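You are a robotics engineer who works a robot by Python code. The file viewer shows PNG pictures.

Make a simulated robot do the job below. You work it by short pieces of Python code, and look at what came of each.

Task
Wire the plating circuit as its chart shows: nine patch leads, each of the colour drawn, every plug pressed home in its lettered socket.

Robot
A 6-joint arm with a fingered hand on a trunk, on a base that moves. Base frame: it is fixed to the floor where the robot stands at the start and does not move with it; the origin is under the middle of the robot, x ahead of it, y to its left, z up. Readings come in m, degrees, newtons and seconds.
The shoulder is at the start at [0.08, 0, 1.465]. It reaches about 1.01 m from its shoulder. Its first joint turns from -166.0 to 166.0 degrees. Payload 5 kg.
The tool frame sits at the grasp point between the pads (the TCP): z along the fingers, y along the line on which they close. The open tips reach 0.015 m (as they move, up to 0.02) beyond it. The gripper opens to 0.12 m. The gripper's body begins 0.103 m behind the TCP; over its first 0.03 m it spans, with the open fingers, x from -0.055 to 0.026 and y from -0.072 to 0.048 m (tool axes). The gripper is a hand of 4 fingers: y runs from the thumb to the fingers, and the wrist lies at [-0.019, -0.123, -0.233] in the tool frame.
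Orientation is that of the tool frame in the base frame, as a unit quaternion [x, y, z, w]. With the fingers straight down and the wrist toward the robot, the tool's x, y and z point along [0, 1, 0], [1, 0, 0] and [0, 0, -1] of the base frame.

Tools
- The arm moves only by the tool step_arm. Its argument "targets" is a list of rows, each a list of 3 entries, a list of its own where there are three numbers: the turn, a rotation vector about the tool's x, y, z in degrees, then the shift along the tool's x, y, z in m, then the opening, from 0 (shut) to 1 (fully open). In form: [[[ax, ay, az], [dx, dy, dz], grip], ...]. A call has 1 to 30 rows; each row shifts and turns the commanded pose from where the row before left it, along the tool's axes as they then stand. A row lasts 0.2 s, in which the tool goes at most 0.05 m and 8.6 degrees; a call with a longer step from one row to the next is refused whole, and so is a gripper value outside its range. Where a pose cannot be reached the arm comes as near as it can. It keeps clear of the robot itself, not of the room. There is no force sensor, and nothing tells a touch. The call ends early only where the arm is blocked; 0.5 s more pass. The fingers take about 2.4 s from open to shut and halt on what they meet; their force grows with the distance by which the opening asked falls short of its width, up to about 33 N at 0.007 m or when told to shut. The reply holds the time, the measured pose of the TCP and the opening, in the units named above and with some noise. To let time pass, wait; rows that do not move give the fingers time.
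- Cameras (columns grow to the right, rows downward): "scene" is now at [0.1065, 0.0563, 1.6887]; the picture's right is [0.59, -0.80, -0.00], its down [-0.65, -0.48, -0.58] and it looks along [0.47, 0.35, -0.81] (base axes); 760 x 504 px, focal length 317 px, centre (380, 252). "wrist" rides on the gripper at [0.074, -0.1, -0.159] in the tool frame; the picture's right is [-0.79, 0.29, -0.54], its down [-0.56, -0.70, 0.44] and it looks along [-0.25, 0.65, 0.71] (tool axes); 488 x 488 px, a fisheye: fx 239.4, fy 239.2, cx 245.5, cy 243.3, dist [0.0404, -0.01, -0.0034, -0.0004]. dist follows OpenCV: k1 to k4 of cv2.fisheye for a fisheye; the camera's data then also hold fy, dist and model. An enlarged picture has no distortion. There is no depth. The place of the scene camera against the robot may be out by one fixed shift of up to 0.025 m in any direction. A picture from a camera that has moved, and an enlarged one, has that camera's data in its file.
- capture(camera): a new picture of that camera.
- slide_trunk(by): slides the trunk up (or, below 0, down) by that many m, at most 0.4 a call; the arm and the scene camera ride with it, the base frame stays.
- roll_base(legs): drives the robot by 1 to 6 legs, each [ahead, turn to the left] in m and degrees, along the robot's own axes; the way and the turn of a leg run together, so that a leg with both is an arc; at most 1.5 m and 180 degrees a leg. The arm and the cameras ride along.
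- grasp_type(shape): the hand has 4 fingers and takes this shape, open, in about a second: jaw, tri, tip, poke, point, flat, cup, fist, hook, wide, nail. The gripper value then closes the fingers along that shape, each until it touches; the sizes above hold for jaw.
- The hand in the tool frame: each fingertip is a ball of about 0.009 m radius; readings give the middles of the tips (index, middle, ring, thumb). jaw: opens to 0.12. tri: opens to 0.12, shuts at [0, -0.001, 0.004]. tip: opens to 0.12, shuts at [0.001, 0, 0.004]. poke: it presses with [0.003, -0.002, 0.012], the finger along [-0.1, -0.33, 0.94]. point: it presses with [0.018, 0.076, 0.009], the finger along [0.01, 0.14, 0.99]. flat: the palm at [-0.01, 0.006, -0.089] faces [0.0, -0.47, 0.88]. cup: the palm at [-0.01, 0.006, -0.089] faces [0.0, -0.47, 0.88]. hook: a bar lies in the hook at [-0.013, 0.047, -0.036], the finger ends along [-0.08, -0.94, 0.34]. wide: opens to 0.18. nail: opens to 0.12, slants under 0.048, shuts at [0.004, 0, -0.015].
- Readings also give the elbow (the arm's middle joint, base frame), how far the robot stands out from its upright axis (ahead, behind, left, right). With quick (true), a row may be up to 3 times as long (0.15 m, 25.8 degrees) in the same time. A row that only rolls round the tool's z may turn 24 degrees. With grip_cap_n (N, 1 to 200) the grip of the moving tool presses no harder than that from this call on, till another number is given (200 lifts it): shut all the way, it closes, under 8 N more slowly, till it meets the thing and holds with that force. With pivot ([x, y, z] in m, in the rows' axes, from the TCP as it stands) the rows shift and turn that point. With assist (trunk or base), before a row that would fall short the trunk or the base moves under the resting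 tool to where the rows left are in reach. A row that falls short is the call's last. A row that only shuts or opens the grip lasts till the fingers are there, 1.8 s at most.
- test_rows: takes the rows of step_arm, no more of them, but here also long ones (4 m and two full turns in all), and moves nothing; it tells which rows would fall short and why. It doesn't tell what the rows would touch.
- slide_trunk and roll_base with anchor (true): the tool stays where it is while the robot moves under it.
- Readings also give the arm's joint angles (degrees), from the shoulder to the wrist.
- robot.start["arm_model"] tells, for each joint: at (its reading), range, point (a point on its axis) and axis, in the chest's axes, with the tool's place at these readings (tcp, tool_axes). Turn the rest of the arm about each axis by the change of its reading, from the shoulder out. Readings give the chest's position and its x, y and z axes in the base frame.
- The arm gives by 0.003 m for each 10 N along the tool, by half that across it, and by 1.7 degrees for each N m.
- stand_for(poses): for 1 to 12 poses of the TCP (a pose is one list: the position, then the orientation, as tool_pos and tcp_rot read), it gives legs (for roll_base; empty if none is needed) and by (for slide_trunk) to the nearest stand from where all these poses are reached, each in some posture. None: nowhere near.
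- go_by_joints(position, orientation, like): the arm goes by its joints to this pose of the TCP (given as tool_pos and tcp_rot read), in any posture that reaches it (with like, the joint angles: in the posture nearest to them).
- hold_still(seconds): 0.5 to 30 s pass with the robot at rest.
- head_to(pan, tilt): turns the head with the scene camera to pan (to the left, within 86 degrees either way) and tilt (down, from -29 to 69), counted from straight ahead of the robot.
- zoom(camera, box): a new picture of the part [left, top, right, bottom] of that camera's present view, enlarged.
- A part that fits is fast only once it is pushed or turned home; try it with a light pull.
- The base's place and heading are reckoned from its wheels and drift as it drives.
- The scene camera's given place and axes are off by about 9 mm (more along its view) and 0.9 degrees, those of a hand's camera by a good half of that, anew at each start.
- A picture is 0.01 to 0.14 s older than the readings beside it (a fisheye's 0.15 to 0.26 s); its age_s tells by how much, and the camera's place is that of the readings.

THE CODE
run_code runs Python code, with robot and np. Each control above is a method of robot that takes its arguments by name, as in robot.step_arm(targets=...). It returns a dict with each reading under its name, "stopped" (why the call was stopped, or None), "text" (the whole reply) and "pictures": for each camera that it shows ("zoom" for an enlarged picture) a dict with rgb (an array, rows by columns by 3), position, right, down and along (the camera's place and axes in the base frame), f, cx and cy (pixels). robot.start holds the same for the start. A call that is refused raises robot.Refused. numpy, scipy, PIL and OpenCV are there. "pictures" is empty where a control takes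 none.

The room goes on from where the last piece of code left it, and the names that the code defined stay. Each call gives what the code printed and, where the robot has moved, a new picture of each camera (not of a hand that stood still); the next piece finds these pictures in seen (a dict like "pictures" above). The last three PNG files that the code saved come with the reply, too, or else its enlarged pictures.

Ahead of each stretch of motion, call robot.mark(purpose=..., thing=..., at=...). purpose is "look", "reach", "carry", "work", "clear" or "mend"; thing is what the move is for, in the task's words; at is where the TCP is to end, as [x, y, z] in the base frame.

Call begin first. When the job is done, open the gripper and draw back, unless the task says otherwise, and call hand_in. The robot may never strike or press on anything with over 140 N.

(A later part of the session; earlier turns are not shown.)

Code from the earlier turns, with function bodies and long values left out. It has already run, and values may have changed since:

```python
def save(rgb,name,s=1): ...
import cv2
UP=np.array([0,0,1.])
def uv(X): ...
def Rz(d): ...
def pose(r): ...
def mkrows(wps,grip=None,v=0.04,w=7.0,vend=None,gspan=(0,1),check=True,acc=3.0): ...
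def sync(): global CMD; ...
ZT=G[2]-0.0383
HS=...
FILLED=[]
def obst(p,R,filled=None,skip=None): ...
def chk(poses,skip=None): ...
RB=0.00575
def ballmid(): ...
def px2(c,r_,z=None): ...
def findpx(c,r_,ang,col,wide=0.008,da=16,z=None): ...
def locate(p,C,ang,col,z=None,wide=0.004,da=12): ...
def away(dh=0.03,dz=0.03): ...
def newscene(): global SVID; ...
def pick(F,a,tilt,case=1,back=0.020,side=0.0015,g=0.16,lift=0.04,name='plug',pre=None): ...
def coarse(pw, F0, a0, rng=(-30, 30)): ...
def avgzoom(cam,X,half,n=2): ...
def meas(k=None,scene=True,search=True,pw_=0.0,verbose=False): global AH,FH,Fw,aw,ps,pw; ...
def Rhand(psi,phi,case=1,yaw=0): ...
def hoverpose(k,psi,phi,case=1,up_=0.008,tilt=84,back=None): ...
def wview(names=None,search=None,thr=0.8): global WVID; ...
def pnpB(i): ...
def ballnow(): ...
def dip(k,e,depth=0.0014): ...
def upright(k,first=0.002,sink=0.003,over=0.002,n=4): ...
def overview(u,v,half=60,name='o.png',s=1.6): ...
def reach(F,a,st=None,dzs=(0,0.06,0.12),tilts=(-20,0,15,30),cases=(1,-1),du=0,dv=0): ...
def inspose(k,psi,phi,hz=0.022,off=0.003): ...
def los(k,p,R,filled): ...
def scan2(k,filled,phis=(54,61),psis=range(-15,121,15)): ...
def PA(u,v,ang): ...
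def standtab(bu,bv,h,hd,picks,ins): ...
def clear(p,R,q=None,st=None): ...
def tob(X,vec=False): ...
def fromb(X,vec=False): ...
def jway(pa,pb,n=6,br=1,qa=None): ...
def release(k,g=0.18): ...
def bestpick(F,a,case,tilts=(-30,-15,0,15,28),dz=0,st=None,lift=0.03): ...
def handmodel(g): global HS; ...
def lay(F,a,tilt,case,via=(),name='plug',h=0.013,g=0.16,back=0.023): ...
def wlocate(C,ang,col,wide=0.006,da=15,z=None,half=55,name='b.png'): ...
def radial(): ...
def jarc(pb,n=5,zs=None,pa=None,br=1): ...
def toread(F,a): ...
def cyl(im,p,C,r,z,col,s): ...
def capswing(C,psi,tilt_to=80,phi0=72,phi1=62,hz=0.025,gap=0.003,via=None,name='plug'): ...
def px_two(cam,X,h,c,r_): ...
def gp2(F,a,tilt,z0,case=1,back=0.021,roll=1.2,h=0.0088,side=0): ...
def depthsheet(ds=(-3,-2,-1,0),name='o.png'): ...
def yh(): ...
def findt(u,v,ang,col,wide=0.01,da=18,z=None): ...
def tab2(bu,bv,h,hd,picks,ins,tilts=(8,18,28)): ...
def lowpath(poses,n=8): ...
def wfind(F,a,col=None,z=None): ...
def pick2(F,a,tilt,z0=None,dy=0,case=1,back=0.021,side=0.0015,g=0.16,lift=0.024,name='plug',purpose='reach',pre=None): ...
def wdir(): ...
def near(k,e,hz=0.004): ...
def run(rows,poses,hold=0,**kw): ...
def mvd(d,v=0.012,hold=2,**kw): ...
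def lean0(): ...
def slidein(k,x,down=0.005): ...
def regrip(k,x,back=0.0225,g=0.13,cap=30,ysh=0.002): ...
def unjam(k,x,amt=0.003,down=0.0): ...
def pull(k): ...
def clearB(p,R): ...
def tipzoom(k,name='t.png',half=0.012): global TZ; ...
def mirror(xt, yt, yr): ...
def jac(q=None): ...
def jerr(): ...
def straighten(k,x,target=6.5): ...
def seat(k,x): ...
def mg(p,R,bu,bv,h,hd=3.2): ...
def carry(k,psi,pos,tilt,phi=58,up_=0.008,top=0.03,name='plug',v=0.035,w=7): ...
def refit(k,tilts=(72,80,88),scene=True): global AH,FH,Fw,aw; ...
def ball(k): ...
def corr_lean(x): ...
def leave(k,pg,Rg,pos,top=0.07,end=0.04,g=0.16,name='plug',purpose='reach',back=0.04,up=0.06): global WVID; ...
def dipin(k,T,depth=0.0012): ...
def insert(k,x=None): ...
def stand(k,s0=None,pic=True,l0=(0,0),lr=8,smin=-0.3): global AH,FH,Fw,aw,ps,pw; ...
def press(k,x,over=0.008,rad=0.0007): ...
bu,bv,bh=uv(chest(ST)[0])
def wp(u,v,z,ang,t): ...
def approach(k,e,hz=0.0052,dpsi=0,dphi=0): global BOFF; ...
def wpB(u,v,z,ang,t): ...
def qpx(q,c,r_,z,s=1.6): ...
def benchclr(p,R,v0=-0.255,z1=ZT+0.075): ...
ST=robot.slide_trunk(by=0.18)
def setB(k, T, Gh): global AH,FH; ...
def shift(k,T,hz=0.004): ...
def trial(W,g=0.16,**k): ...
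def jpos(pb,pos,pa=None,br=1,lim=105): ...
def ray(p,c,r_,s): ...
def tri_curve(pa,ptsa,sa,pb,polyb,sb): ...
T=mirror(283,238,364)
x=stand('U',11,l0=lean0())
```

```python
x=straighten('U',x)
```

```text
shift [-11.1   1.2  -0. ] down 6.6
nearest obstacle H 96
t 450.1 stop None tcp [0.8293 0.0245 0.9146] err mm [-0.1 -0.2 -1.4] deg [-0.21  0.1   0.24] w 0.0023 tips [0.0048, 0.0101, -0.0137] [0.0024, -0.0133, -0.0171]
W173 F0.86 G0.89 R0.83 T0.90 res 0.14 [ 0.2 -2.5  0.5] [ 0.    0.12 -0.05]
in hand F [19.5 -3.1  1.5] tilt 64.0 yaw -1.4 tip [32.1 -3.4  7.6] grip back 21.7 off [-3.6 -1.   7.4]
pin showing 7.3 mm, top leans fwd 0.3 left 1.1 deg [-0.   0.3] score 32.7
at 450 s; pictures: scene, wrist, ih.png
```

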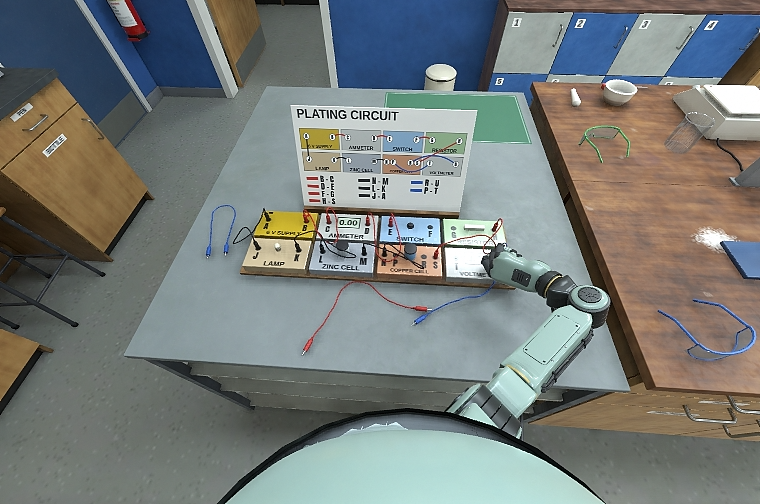

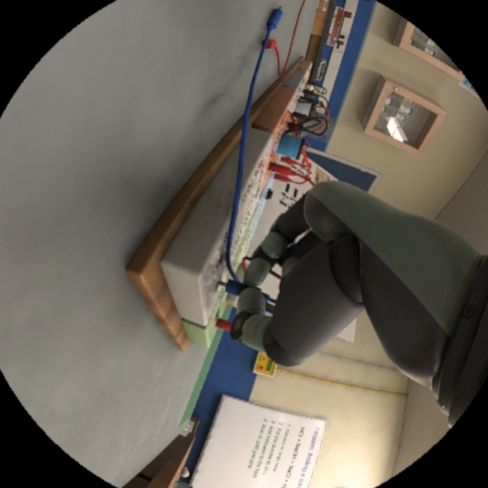

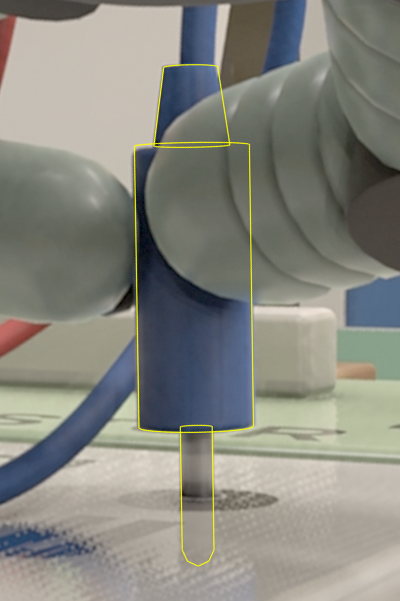

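```python
x=seat('U',x)
```

```text
t 453.0 stop None tcp [0.8372 0.022  0.9144] err mm [0.9 0.9 0.5] deg [-0.21  0.1   0.24] w 0.0051 tips [0.0066, 0.0116, -0.0145] [0.0027, -0.0117, -0.0171]
   asked [ 6.8 -3.6 -2.1] went [ 7.9 -2.5 -0.2]
W174 G0.88 T0.89 res 0.01 [ 0.1 -0.6  0. ] [0.16 0.01 0.02]
in hand F [20.  -0.7 -4.9] tilt 66.0 yaw -0.0 tip [32.8 -0.8  0.8] grip back 18.5 off [-1.5 -0.7  3.4]
pin showing 7.6 mm, top leans fwd 2.0 left -0.4 deg [ 0.2 -0.7] score 34.6
t 454.3 stop None tcp [0.8348 0.0215 0.9044] err mm [ 0.4 -0.7  5.8] deg [ 0.01 -0.15  0.36] w 0.0036 tips [0.005, 0.0116, -0.0136] [0.0007, -0.0099, -0.0172]
no sockets
in hand F [18.4 -0.8 -4.4] tilt 68.0 yaw -3.3 tip [31.4 -1.6  0.9] grip back 18.6 off [-1.7 -0.5  4.1]
pin showing -0.0 mm, top leans fwd 4.1 left 2.7 deg [-0.2 -0.2] score 27.5
tipzoom: far [ 0.9   0.44 -0.  ] right [ 0.44 -0.9   0.  ] elev 4.9
at 454 s; pictures: scene, wrist, ih.png, t.png
```

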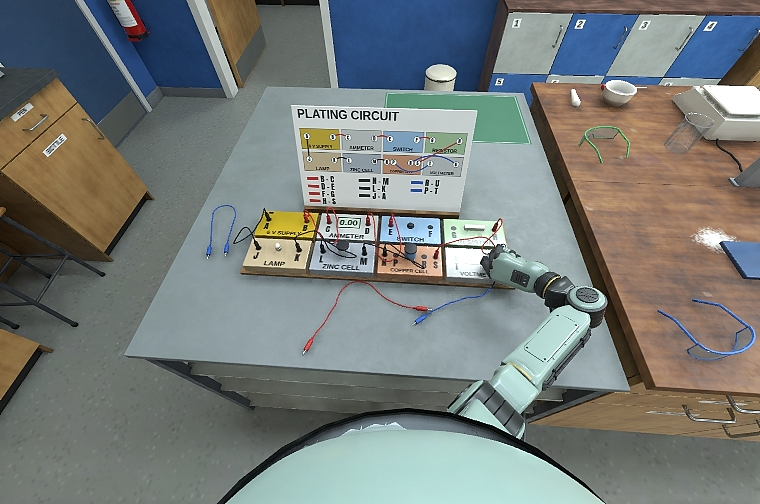

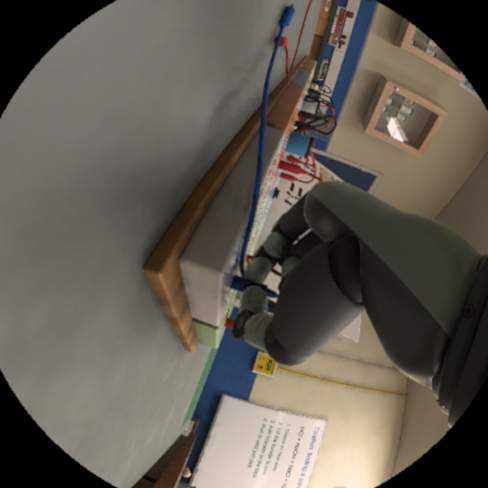

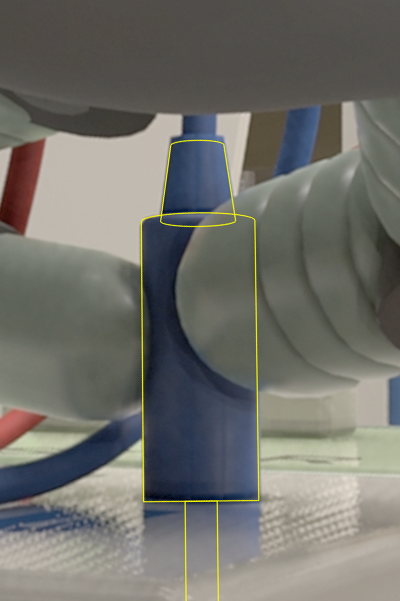

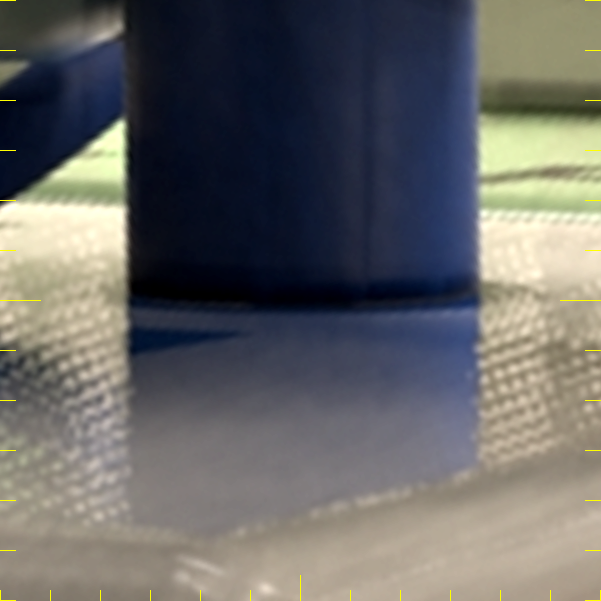

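```python
x=pull('U');tipzoom('U',half=0.01)
q=overview(0.66,0.18,28)
```

```text
t 456.0 stop None tcp [0.8339 0.0226 0.9073] err mm [-0.7  0.8 -2.1] deg [0.04 0.11 0.22] w 0.0044 tips [0.005, 0.0116, -0.0136] [0.0027, -0.0131, -0.0161]
hand rose 2.9
W176 T0.87 res 0.00 [ 0.2 -0.3 -0.1] [0.05 0.03 0.  ]
in hand F [20.5 -0.5 -2.8] tilt 63.3 yaw 2.5 tip [33.   0.1  3.5] grip back 20.3 off [-1.5 -0.6  2.9]
pin showing 0.3 mm, top leans fwd -0.8 left -2.6 deg [ 0.1 -0.3] score 28.2
U holds
tipzoom: far [ 0.9   0.44 -0.  ] right [ 0.44 -0.9   0.  ] elev 6.0
at 456 s; pictures: scene, wrist, ih.png, t.png, o.png
```

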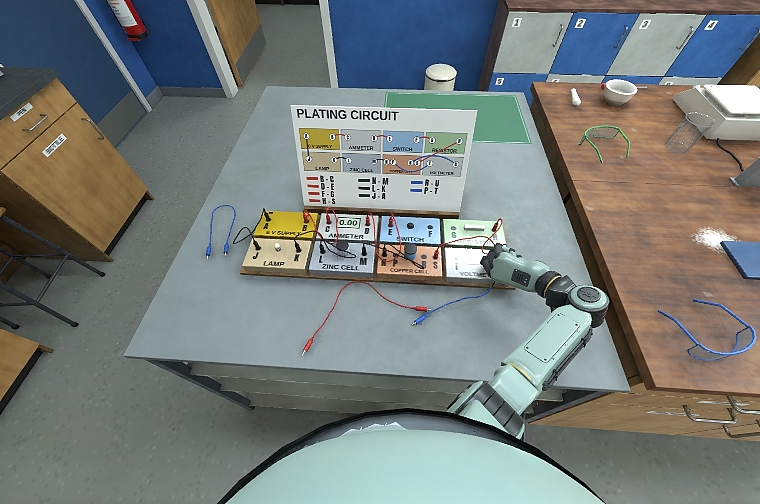

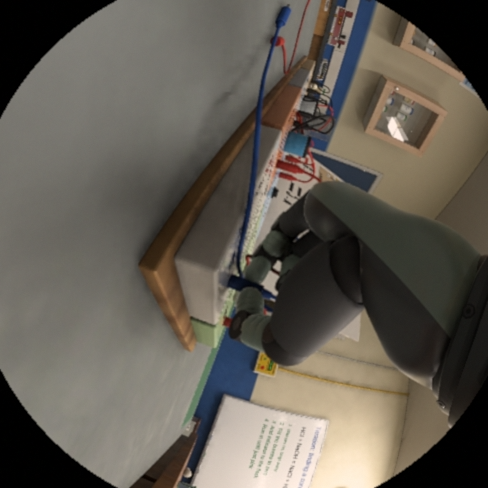

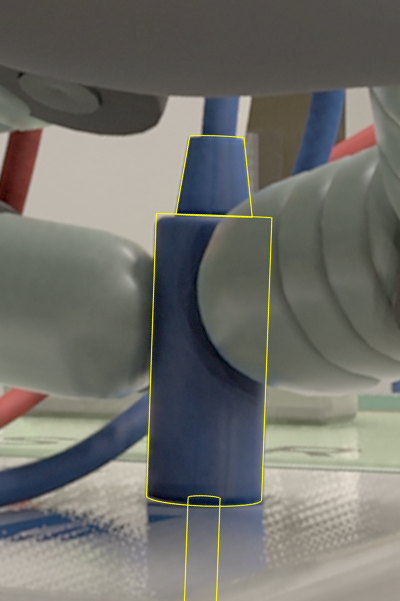

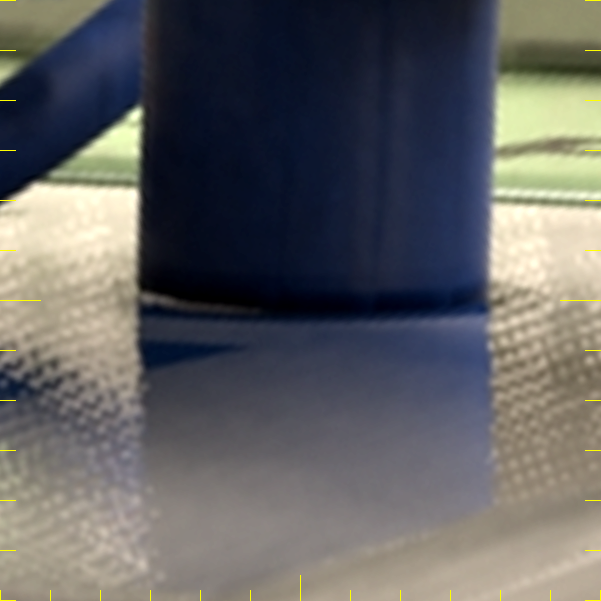

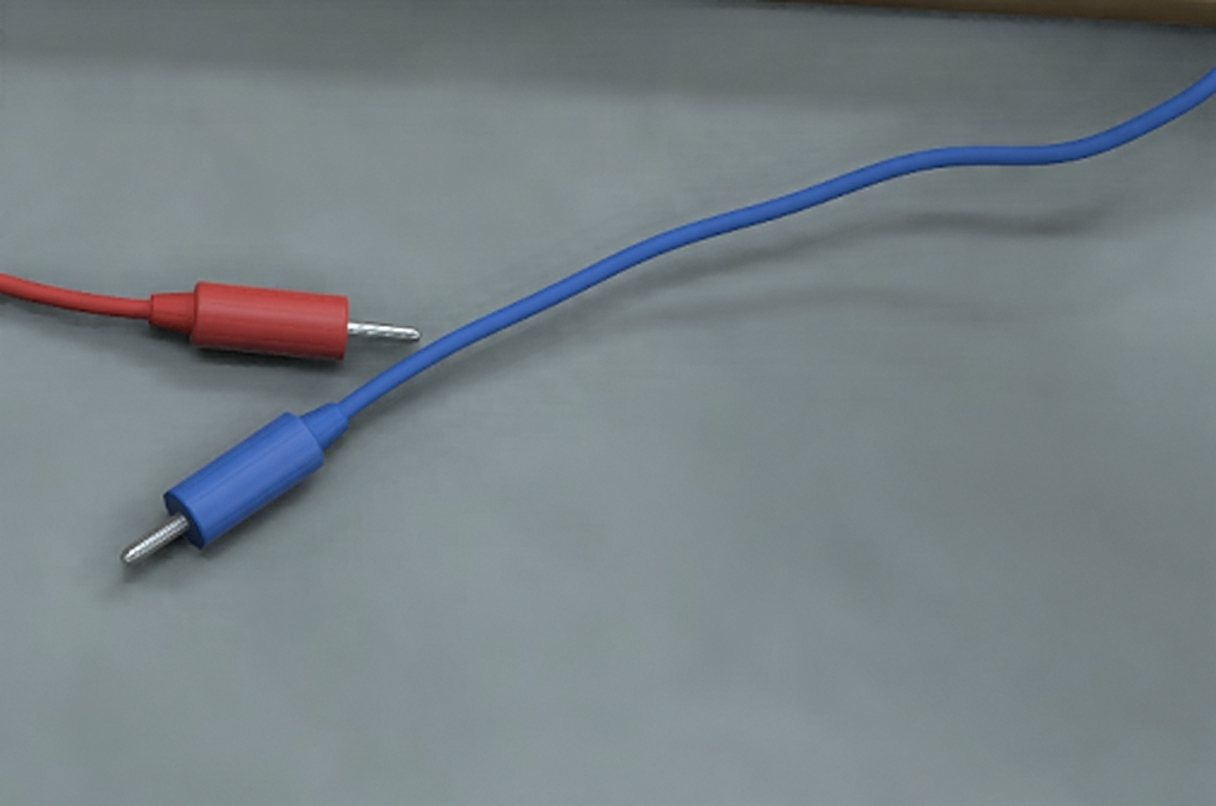

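```python
C=qpx(q,183,520,ZT+RB);print(uv(C));F,a,im=findt(*uv(C)[:2],135,'b',wide=0.004,da=12)
C=qpx(q,346,328,ZT+RB);Fr,ar,im2=findt(*uv(C)[:2],-90,'r',wide=0.004,da=12);save(np.hstack([cv2.resize(im,(500,500)),cv2.resize(im2,(500,500))]),'a.png')
def plugpts(F,a,extra=()):
    return np.array([np.r_[F-a*s,0.0058] for s in np.linspace(0.002,0.026,7)]+[np.r_[F-a*s,0.003] for s in (0.03,0.035)]+[np.r_[F+a*s,0.0018] for s in (0.005,0.012)]+[np.r_[x_,0.0018] for x_ in extra])
def gapto(p,R,O):
    C=HS[:,:3]@R.T+p;D=np.linalg.norm(C[:,None]-O[None,:,:3],axis=2)-HS[:,3:4]-O[None,:,3];return round(float(D.min()*1000),1),tuple(int(i) for i in np.unravel_index(D.argmin(),D.shape))
O=plugpts(Fr,ar,[qpx(q,c,r_,ZT+0.002) for c,r_ in [(120,307),(80,300),(40,292),(0,282)]])
for g in (0.12,0.14):
    handmodel(g)
    for dy in (0,10,20,28):print(g,dy,[(t,gapto(*gp2(F-a*0.021,Rz(dy)@a,t,ZT,case=1,back=0),O),mg(*gp2(F-a*0.021,Rz(dy)@a,t,ZT,case=1,back=0),bu,bv,1.42)) for t in (15,26)])
handmodel(0)
```

```text
[0.6388 0.2549 0.8568]
plug [0.6386 0.2548 0.8568] ang 127.8 score 29.0 shift [-1.5 -1.2  0. ]
plug [0.6775 0.225  0.8568] ang -93.5 score 28.6 shift [0.4 0.1 0. ]
0.12 0 [(15, (-7.6, (3, 8)), '16[J2 3 J4 101]'), (26, (-7.6, (3, 8)), '11[J2 8 J4 92]')]
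0.12 10 [(15, (-5.4, (3, 8)), '11[J2 7 J4 97]'), (26, (-5.9, (3, 8)), '6[J2 12 J4 87]')]
0.12 20 [(15, (-0.4, (3, 8)), '6[J2 10 J4 92]'), (26, (-1.3, (18, 0)), '1[J2 15 J4 82]')]
0.12 28 [(15, (3.1, (18, 1)), '2[J2 12 J4 89]'), (26, (-1.7, (18, 1)), '-2[J2 18 J4 78]')]
0.14 0 [(15, (-7.1, (3, 8)), '16[J2 3 J4 101]'), (26, (-7.2, (3, 8)), '11[J2 8 J4 92]')]
0.14 10 [(15, (-5.0, (3, 8)), '11[J2 7 J4 97]'), (26, (-5.5, (3, 8)), '6[J2 12 J4 87]')]
0.14 20 [(15, (0.0, (3, 8)), '6[J2 10 J4 92]'), (26, (-1.3, (18, 0)), '1[J2 15 J4 82]')]
0.14 28 [(15, (3.1, (18, 1)), '2[J2 12 J4 89]'), (26, (-1.7, (18, 1)), '-2[J2 18 J4 78]')]
at 456 s; pictures: a.png
```

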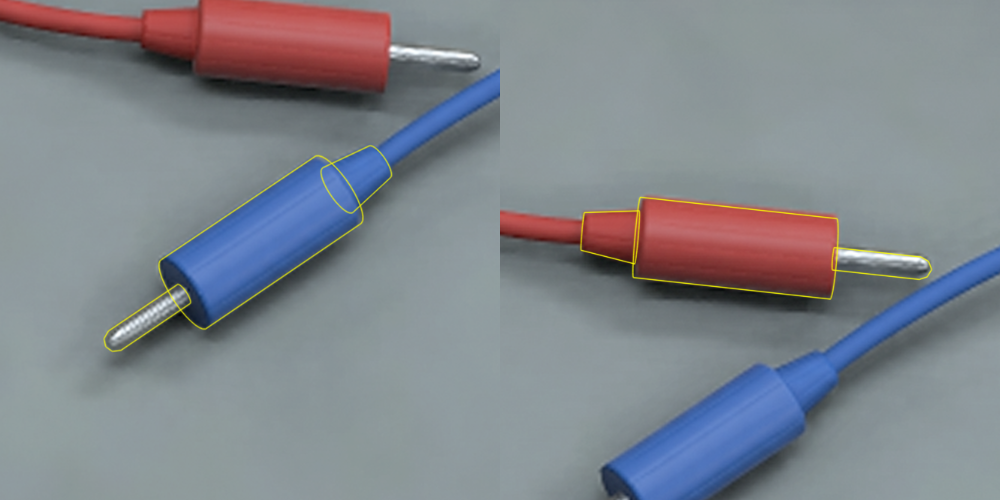

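```python
Fb,ab=F.copy(),a.copy();DY,TL=22,18;name='second plug of blue lead R-U'
pg,Rg=gp2(Fb-ab*0.021,Rz(DY)@ab,TL,ZT,case=1,back=0)
print(mg(pg+UP*0.05,Rg,bu,bv,1.49),mg(pg,Rg,bu,bv,1.49),[mg(*inspose('R',psi,54),bu,bv,1.49) for psi in (5,15)])
p,R,h=release('U');handmodel(0.18)
W=[(p+h*0.014+UP*0.008,R),(p+h*0.07+UP*0.022,R)]
rows,poses=mkrows(W,0.14,v=0.03,gspan=(0.5,1));chk(poses,'U');run(rows,poses)
robot.mark(purpose='reach',thing=name,at=pg.tolist())
ST=robot.slide_trunk(by=0.07);sync();handmodel(0.14);WVID=None;newscene()
q=overview(0.76,0.13,70)
```

```text
6[J2 12 J4 86] 13[J2 12 J4 77] ['25[J2 9 J4 80]', '21[J2 4 J4 86]']
t 456.9 stop None tcp [0.835  0.0204 0.9083] err mm [ 0.3 -1.3 -1.1] deg [0.05 0.02 0.21] w 0.0217 tips [0.0036, 0.0206, -0.0153] [0.0029, -0.0212, -0.016]
plan: rows 6 margin 12 jump 0 min|j6| 83 clear [0.012 0.171 0.012] qend [  56.   15.    0.   83.   69.  -91. -155.]
nearest obstacle H 102
t 458.6 stop None tcp [0.7649 0.0278 0.9312] err mm [-0.4  1.2  0.9] deg [0. 0. 0.] w 0.0154 tips [0.0048, 0.0162, -0.0147] [0.0024, -0.0164, -0.0175]
S177 4 [-0.6 -1.3 -0.1] [-0.08  0.04 -0.  ]
at 460 s; pictures: scene, wrist, o.png
```

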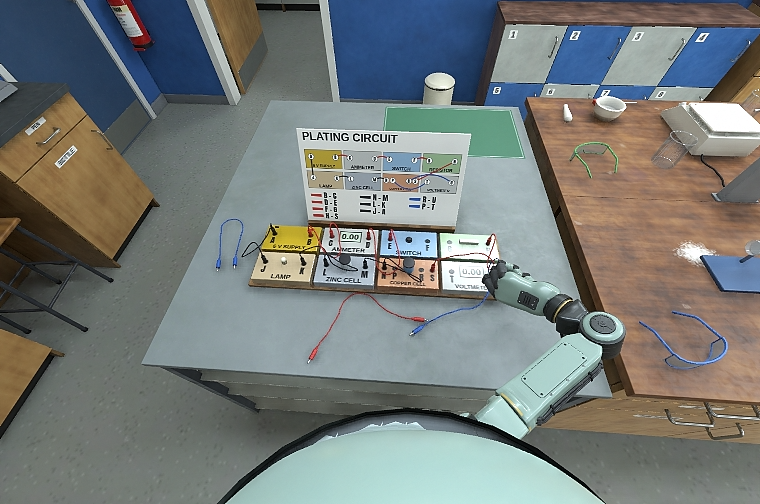

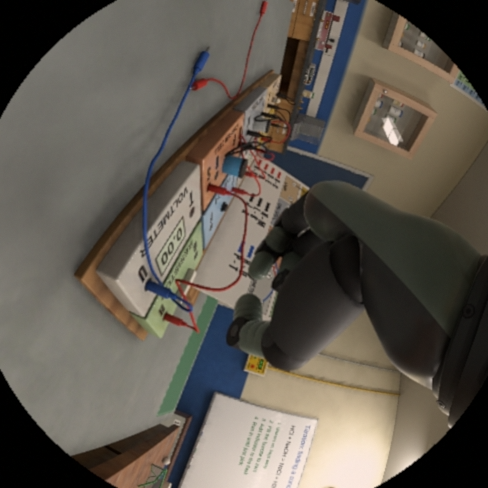

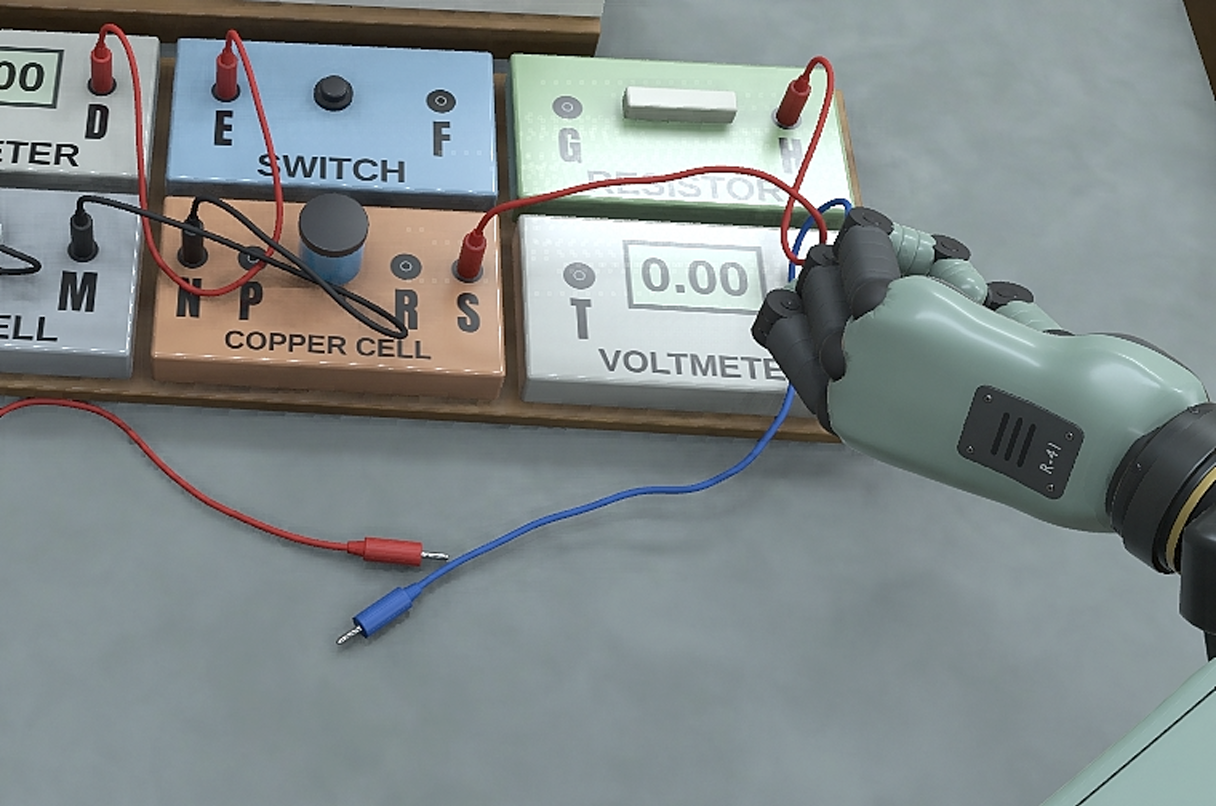

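```python
C=qpx(q,361,628,ZT+RB);F,a,im=findt(*uv(C)[:2],128,'b',wide=0.004,da=12)
C=qpx(q,420,553,ZT+RB);Fr,ar,im2=findt(*uv(C)[:2],-92,'r',wide=0.004,da=12)
O=plugpts(Fr,ar,[qpx(q,c,r_,ZT+0.002) for c,r_ in [(335,546),(320,543),(305,540),(290,535),(275,529)]])
for dy in (0,8,14,20):print(dy,[(t,gapto(*gp2(F-a*0.021,Rz(dy)@a,t,ZT,case=1,back=0),O),mg(*gp2(F-a*0.021,Rz(dy)@a,t,ZT,case=1,back=0),bu,bv,1.49)) for t in (18,26)])
```

```text
plug [0.6386 0.2548 0.8568] ang 127.6 score 28.0 shift [-0.1  0.5  0. ]
plug [0.6776 0.225  0.8568] ang -93.6 score 27.8 shift [-0.8 -0.3  0. ]
0 [(18, (-7.2, (3, 8)), '21[J2 4 J4 87]'), (26, (-7.2, (3, 8)), '19[J2 8 J4 80]')]
8 [(18, (-5.9, (3, 8)), '19[J2 7 J4 83]'), (26, (-6.3, (3, 8)), '16[J2 11 J4 76]')]
14 [(18, (-3.4, (3, 8)), '16[J2 9 J4 81]'), (26, (-3.8, (3, 8)), '13[J2 14 J4 72]')]
20 [(18, (-0.2, (3, 8)), '14[J2 12 J4 78]'), (26, (-1.3, (18, 0)), '11[J2 16 J4 69]')]
at 460 s; pictures: 4280_zoom.png, 4282_zoom.png, 4283_zoom.png
```

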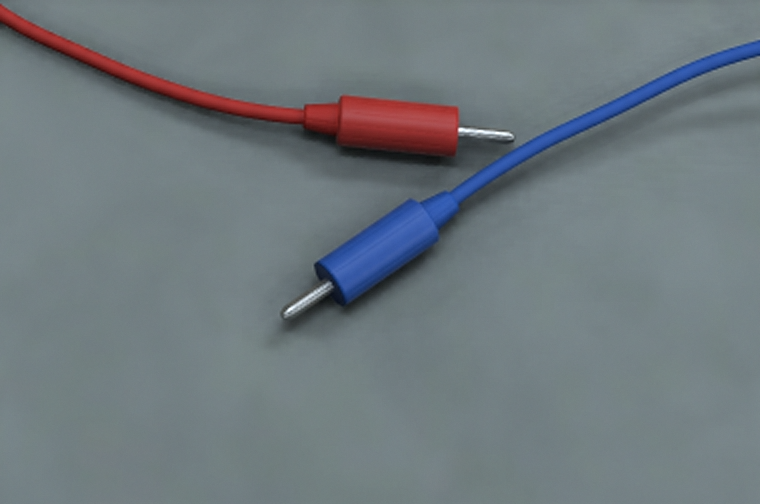

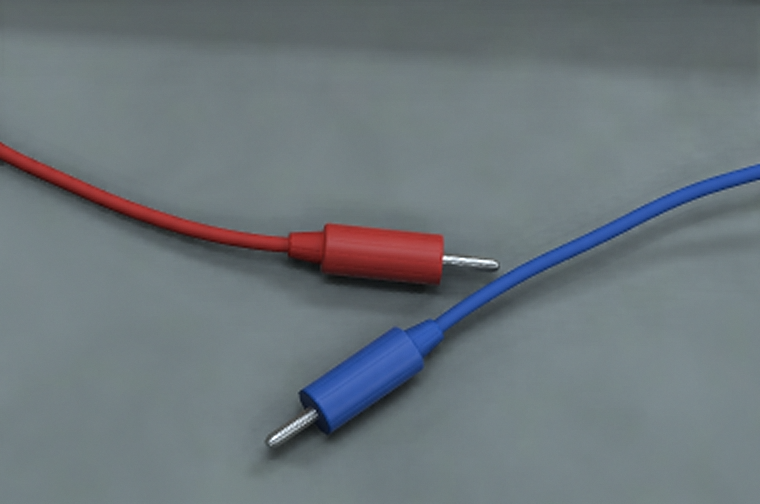

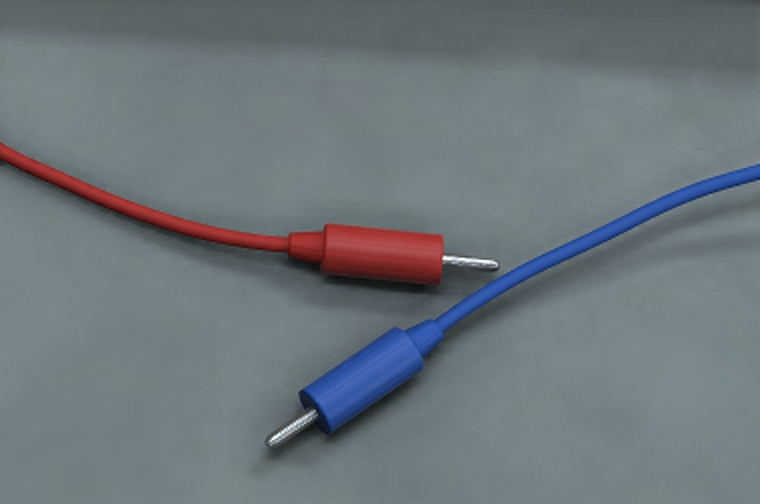

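```python
Fb,ab=F.copy(),a.copy();DY,TL=23,19
pg,Rg=gp2(Fb-ab*0.021,Rz(DY)@ab,TL,ZT,case=1,back=0)
W=jpos((pg+UP*0.05,Rg),[(0.72,0.10,0.985),(0.68,0.18,0.945)])+[(pg+UP*0.028,Rg)]
rows,poses=mkrows(W,0.14,w=8,v=0.045);lowpath(poses);chk(poses);run(rows,poses,hold=2);sync();WVID=None
F2,a2=wfind(Fb,ab)
```

```text
plan: rows 14 margin 6 jump 1 min|j6| 91 clear [0.029 0.241 0.027] qend [  32.   13.    0.   81.   41. -107.  -75.]
(0.76 0.03 0.097) (0.76 0.04 0.103) (0.75 0.06 0.099) (0.73 0.08 0.095) (0.72 0.10 0.088) (0.71 0.12 0.079) (0.70 0.15 0.069) (0.69 0.17 0.058) (0.68 0.19 0.048) (0.67 0.21 0.037) (0.66 0.22 0.025) (0.65 0.23 0.014) (0.65 0.24 -0.004) (0.65 0.24 -0.011)
nearest obstacle cu 78
t 463.2 stop None tcp [0.65   0.24   0.8716] err mm [-0.2  0.2  0.2] deg [ 0.06 -0.43  0.05] w 0.0163 tips [0.0048, 0.0185, -0.0149] [0.003, -0.0185, -0.0176]
wrist fit shift [ 0.3 -2.3  0. ] dang 2.3 score 18.9
at 463 s; pictures: scene, wrist, b.png
```

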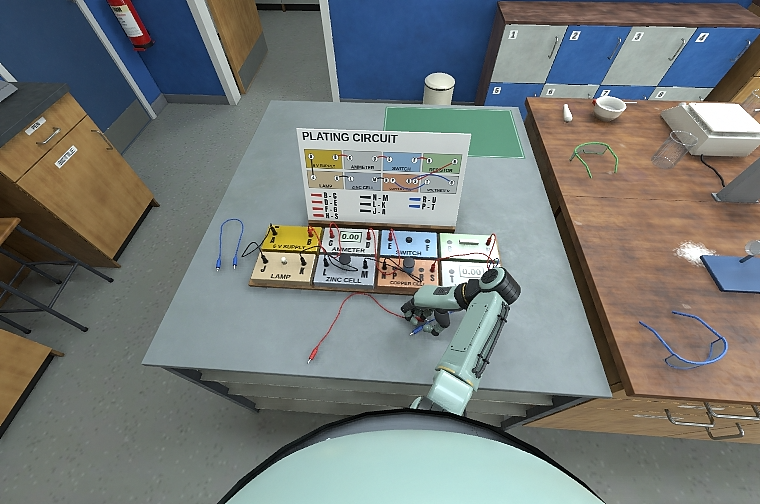

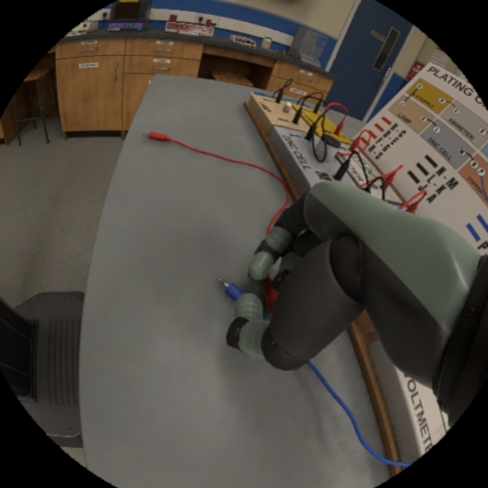

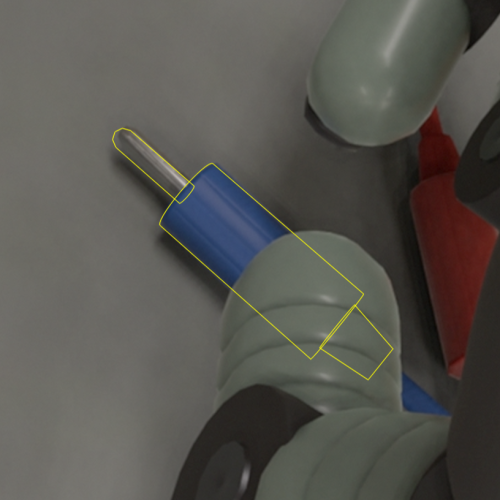

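```python
FH,AH=pick2((Fb+F2)/2,ab,TL,dy=DY,case=1,g=0.14,side=0.0008,name=name)
scan2('R',FILLED,phis=(50,54,58),psis=range(-15,46,5))
```

```text
plan: rows 4 margin 8 jump 0 min|j6| 103 clear [ 0.     0.259 -0.001] qend [  32.   13.    0.   75.   40. -103.  -79.]
nearest obstacle cu 75
t 464.5 stop None tcp [0.6524 0.2378 0.8431] err mm [ 1.6 -1.6  0.2] deg [ 0.05  0.15 -0.06] w 0.0171 tips [0.0048, 0.0185, -0.0149] [0.0042, -0.0178, -0.0166]
tips above surface [8.1 8.8] mid-plug [1.6 0.3 2.7]
t 465.4 stop None tcp [0.6528 0.2381 0.8429] err mm [ 1.9 -1.3  0. ] deg [ 0.05  0.15 -0.06] w 0.0111 tips [0.0048, 0.0124, -0.0163] [0.004, -0.016, -0.0181]
t 466.5 stop None tcp [0.6521 0.2384 0.8665] err mm [ 1.3 -0.9 -0.4] deg [-0.04  0.17 -0.19] w 0.0059 tips [0.0055, 0.0117, -0.0144] [0.003, -0.0141, -0.0173]
tip gap 26.1
R 50 -15:[cu 9 b12 c99 L0] -10:[cu 8 b12 c99 L0] -5:[cu 8 b12 c99 L1] 0:[cu 8 b12 c99 L4] 5:[cu 8 b12 c99 L7] 10:[cu 7 b12 c99 L9] 15:[cu 7 b12 c99 L12] 20:[cu 5 b12 c99 L14] 25:[cu 2 b12 c99 L16] 30:[cu -1 b12 c99 L18] 35:[cu -4 b12 c99 L19]
R 54 -15:[cu 7 b12 c99 L0] -10:[cu 7 b12 c99 L0] -5:[cu 6 b12 c99 L1] 0:[cu 6 b12 c99 L4] 5:[cu 6 b12 c99 L7] 10:[cu 6 b12 c99 L9] 15:[cu 6 b12 c99 L12] 20:[cu 3 b12 c99 L14] 25:[cu 1 b12 c99 L16] 30:[cu -2 b12 c99 L18]
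R 58 -15:[cu 6 b12 c99 L0] -10:[cu 5 b12 c99 L0] -5:[cu 5 b12 c99 L1] 0:[cu 5 b12 c99 L4] 5:[cu 4 b12 c99 L7] 10:[cu 4 b12 c99 L9] 15:[cu 4 b12 c99 L12] 20:[cu 1 b12 c99 L14] 25:[cu -1 b12 c99 L16] 30:[cu -3 b12 c99 L18]
at 467 s; pictures: scene, wrist
```

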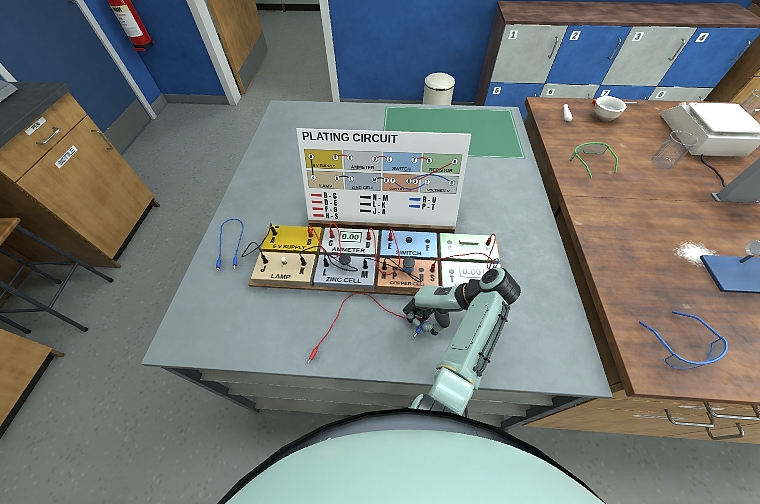

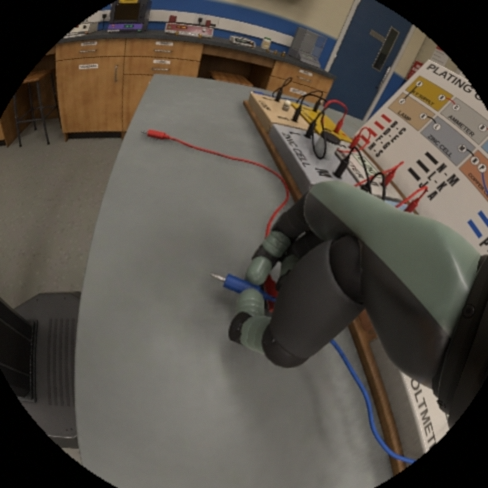

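```python
carry('R',10,[(0.665,0.235,0.925),(0.72,0.225,0.975),(0.78,0.22,0.985)],73,phi=54,top=0.035,name=name,w=8,up_=0.009)
SCN=True
e=meas('R')
```

```text
plan: rows 16 margin 9 jump 1 min|j6| 54 clear [0.024 0.12  0.022] qend [ -5.   7.   0.  88. -50. -54.  -6.]
(0.65 0.24 -0.013) (0.66 0.24 0.006) (0.67 0.23 0.034) (0.71 0.23 0.062) (0.75 0.22 0.079) (0.78 0.22 0.082) (0.82 0.22 0.073) (0.83 0.21 0.038)
nearest obstacle S 12
t 470.3 stop None tcp [0.8294 0.216  0.9255] err mm [-1.3  2.  -0.8] deg [ 0.08 -0.25  0.16] w 0.0035 tips [0.0055, 0.0117, -0.0144] [0.0023, -0.0137, -0.0166]
scene: few sockets 2
W179 R0.82 res 0.00 [ 0.6 -0.3  0.1] [ 0.04  0.08 -0.  ]
in hand F [23.4 -2.2 -0.5] tilt 73.8 yaw -1.6 tip [36.8 -2.6  3.4] grip back 22.9 off [-2.5 -0.6  8.6]
ball-socket mm [-0.8  0.7  5.4] axis [-0.082  0.326 -0.942] lean 19.6
at 470 s; pictures: scene, wrist, ih.png
```

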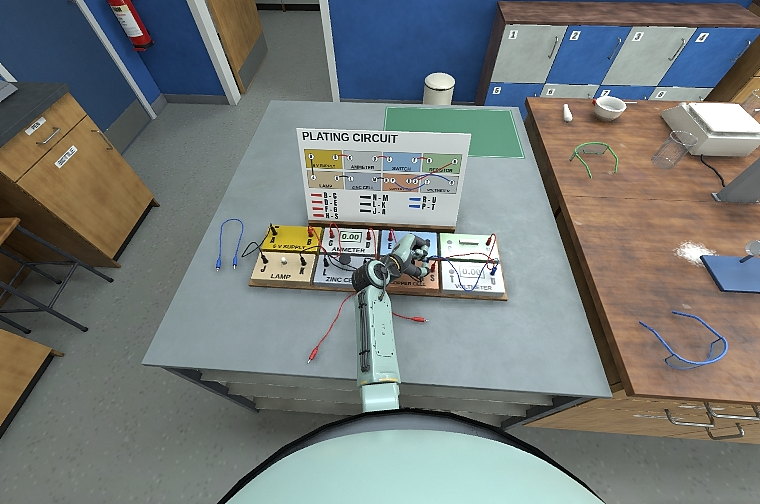

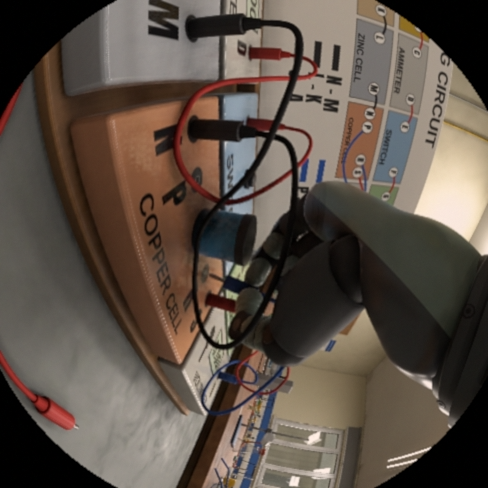

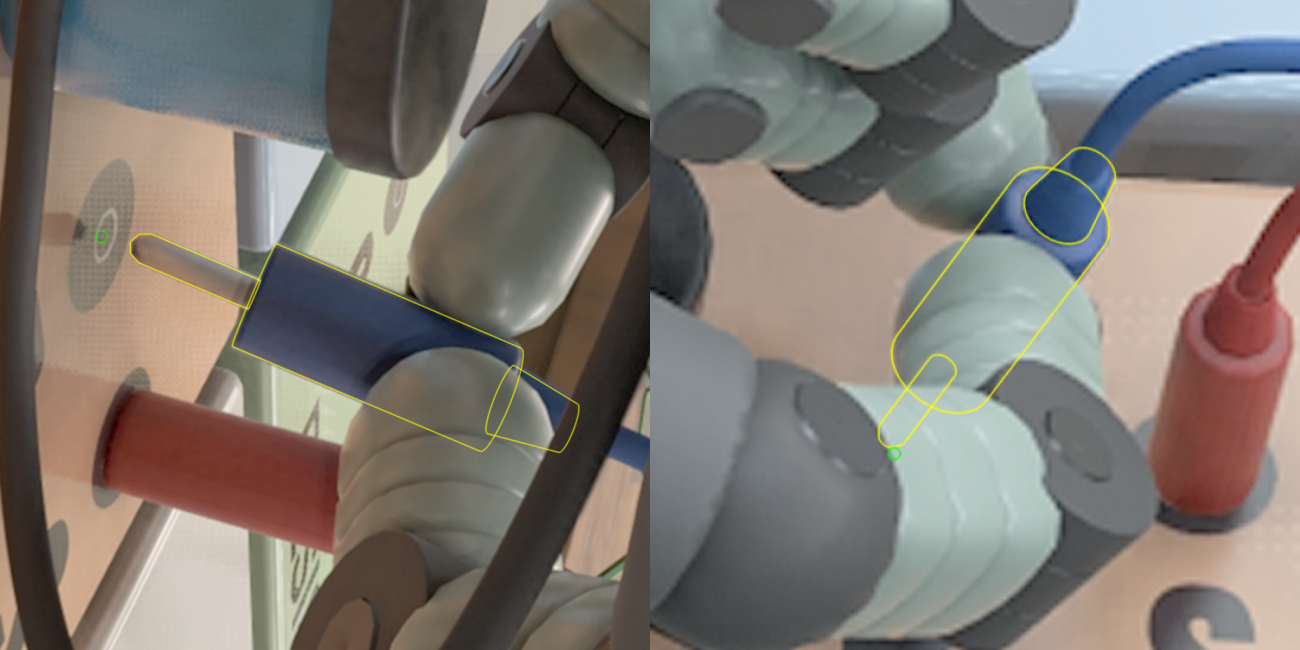

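```python
tipzoom('R',half=0.009)
```

```text
tipzoom: far [ 0.67 -0.74  0.  ] right [-0.74 -0.67  0.  ] elev 20.2
at 470 s; pictures: t.png
```

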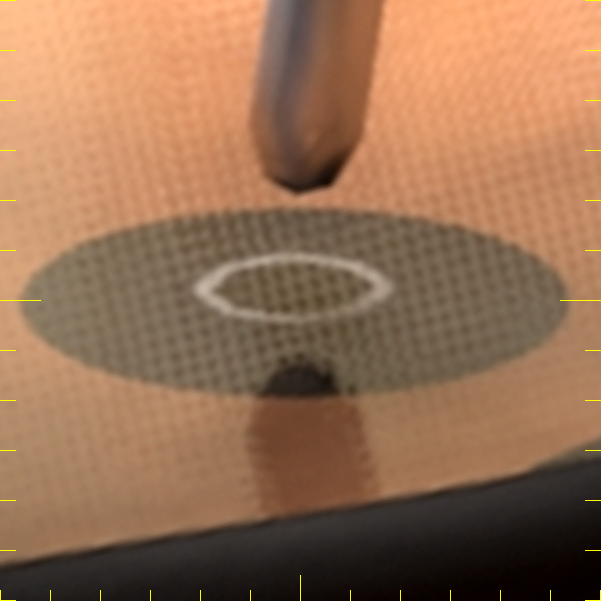

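```python
T=mirror(308,192,355)
robot.mark(purpose='work',thing='plug into socket R',at=(pose(ST)[0]-T-UP*0.013).tolist())
dipin('R',T,depth=0.0015)
```

```text
by mirror: far 2.3 right 0.2 ball height 4.2 [ 1.4 -1.9  4.2]
t 471.4 stop None tcp [0.8293 0.2171 0.9196] err mm [-0.1  1.3 -1. ] deg [-0.  -0.2  0.2] w 0.0034 tips [0.0055, 0.0117, -0.0144] [0.0023, -0.0137, -0.0166]
   asked [-1.4  1.9 -5.7] went [-0.2  1.2 -5.9]
no sockets
tipzoom: far [ 0.67 -0.74  0.  ] right [-0.74 -0.67  0.  ] elev 18.8
at 471 s; pictures: scene, wrist, t.png
```

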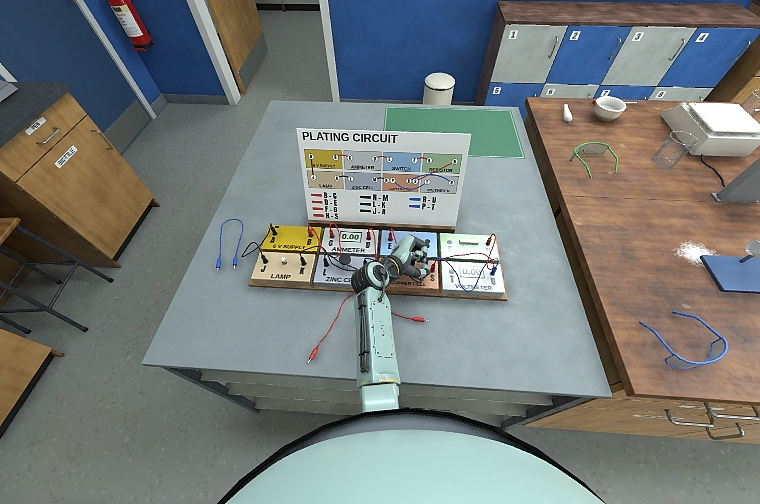

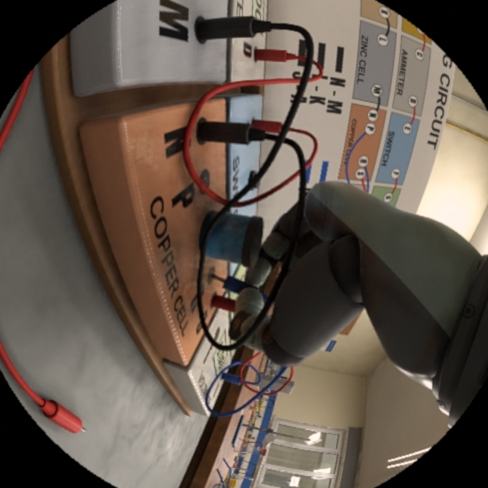

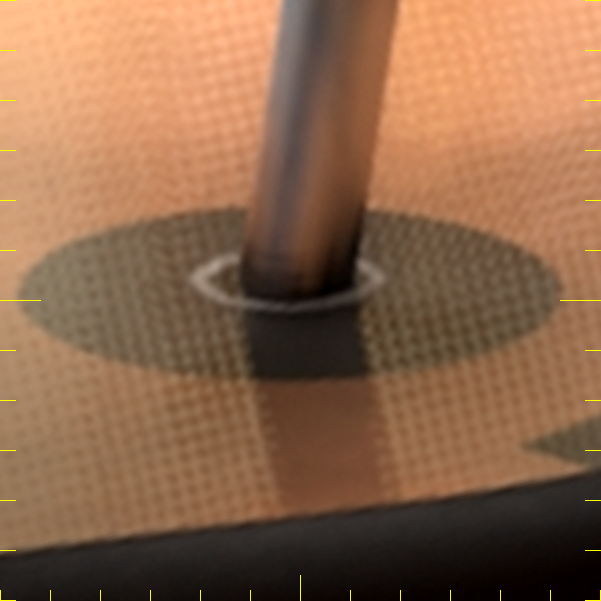

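```python
x=stand('R',11,l0=lean0())
if x[0]<13 and np.hypot(x[3],x[4])<1.2: x=straighten('R',x)
```

```text
no sockets
in hand F [23.  -1.7  0.3] tilt 73.4 yaw -2.2 tip [36.4 -2.2  4.3] grip back 22.8 off [-2.8  0.1  9.3]
pin showing 12.4 mm, top leans fwd 5.5 left -18.7 deg [-0.1  0.6] score 48.4
shift [-3.3 11.3 -0. ] down 6.7
nearest obstacle cu 4
t 473.0 stop None tcp [0.8253 0.2276 0.9161] err mm [-0.8  0.5  0.2] deg [-0.  -0.2  0.2] w 0.0034 tips [0.0055, 0.0117, -0.0144] [0.0021, -0.0139, -0.0155]
W182 T0.96 res 0.00 [ 0.1  0.2 -0.1] [-0.03  0.01 -0.01]
in hand F [17.3 -1.7  4.4] tilt 53.1 yaw 2.7 tip [28.5 -1.  12.8] grip back 22.4 off [-4.4 -1.6  6. ]
pin showing 9.4 mm, top leans fwd -2.9 left 0.5 deg [-0.2  0.2] score 51.2
at 473 s; pictures: scene, wrist, ih.png
```

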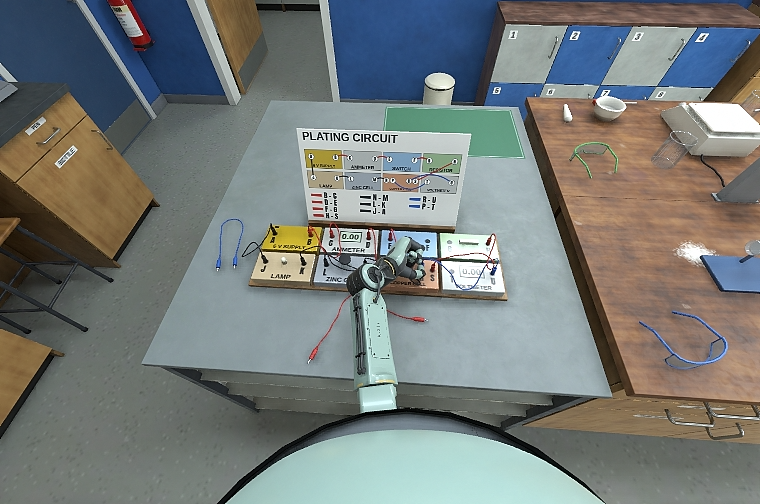

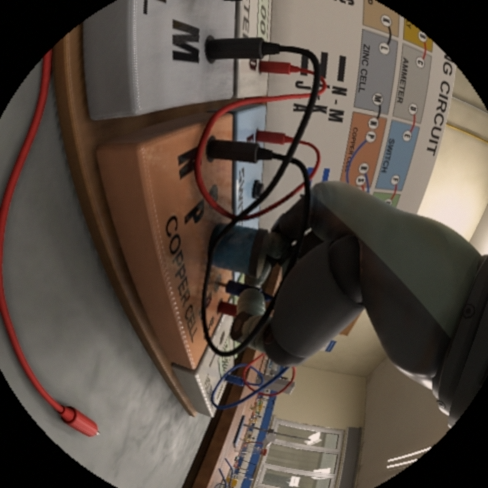

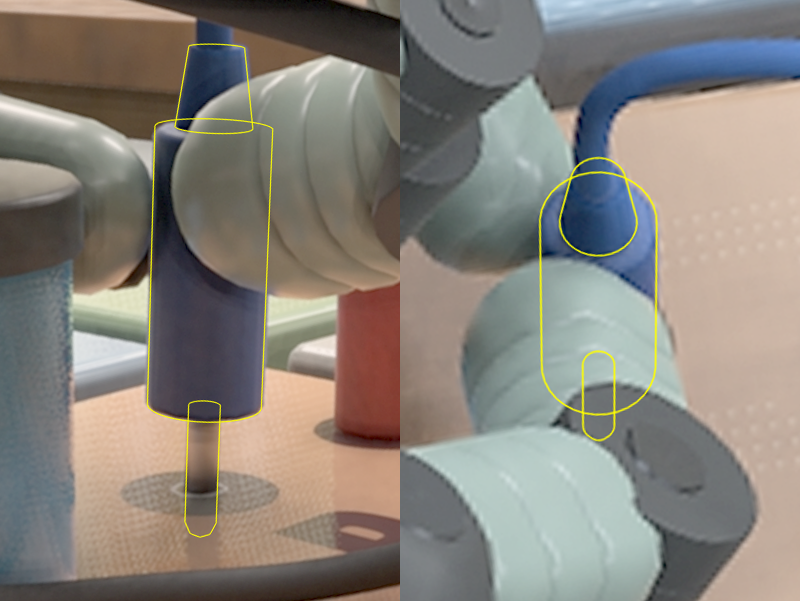

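```python
x=slidein('R',x,0.003)
print(obst(*pose(ST),None,'R')['cu'])
if x[0]<9.5 and np.hypot(x[1],x[2])<6: x=seat('R',x)
```

```text
t 473.9 stop None tcp [0.8272 0.2274 0.9126] err mm [-0.8  0.8 -0.3] deg [-0.02 -0.1   0.03] w 0.003 tips [0.0043, 0.0102, -0.014] [0.0021, -0.0139, -0.0155]
W183 T0.96 res 0.00 [ 0.3  0.2 -0.1] [-0.04  0.05 -0.02]
in hand F [17.6 -2.3  4.1] tilt 55.4 yaw 0.8 tip [29.1 -2.1 12.1] grip back 22.5 off [-4.2 -0.8  6.1]
pin showing 6.8 mm, top leans fwd -0.7 left -1.4 deg [-0.  -0.3] score 51.7
0.003960579782283301
t 476.8 stop None tcp [0.8273 0.22   0.9104] err mm [ 0.1 -0.6 -0.7] deg [-0.04 -0.11  0.33] w 0.0058 tips [0.0049, 0.011, -0.0148] [0.0027, -0.0112, -0.0175]
   asked [-0.7 -6.  -1.8] went [ 0.2 -7.4 -2.2]
W184 T0.96 res 0.00 [ 0.4  0.1 -0. ] [-0.02  0.06 -0.03]
in hand F [19.4 -1.3 -2.4] tilt 57.3 yaw -2.6 tip [31.2 -2.   5.2] grip back 20.6 off [-1.7 -0.3  2.7]
pin showing 6.5 mm, top leans fwd 2.9 left -2.6 deg [0.2 0.1] score 51.0
t 478.2 stop None tcp [0.8277 0.2223 0.9028] err mm [2.8 0.3 6.7] deg [-0.38 -0.04  0.79] w 0.0056 tips [0.0054, 0.0113, -0.0144] [0.0006, -0.0126, -0.0178]
no sockets
in hand F [13.6 -0.6 -4.5] tilt 52.2 yaw 0.7 tip [24.7 -0.4  4.1] grip back 15.5 off [-1.6 -0.1  2.1]
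pin showing 3.2 mm, top leans fwd -1.7 left 1.7 deg [0.3 0. ] score 39.3
tipzoom: far [ 0.66 -0.75  0.  ] right [-0.75 -0.66  0.  ] elev 12.8
at 478 s; pictures: scene, wrist, ih.png, t.png
```

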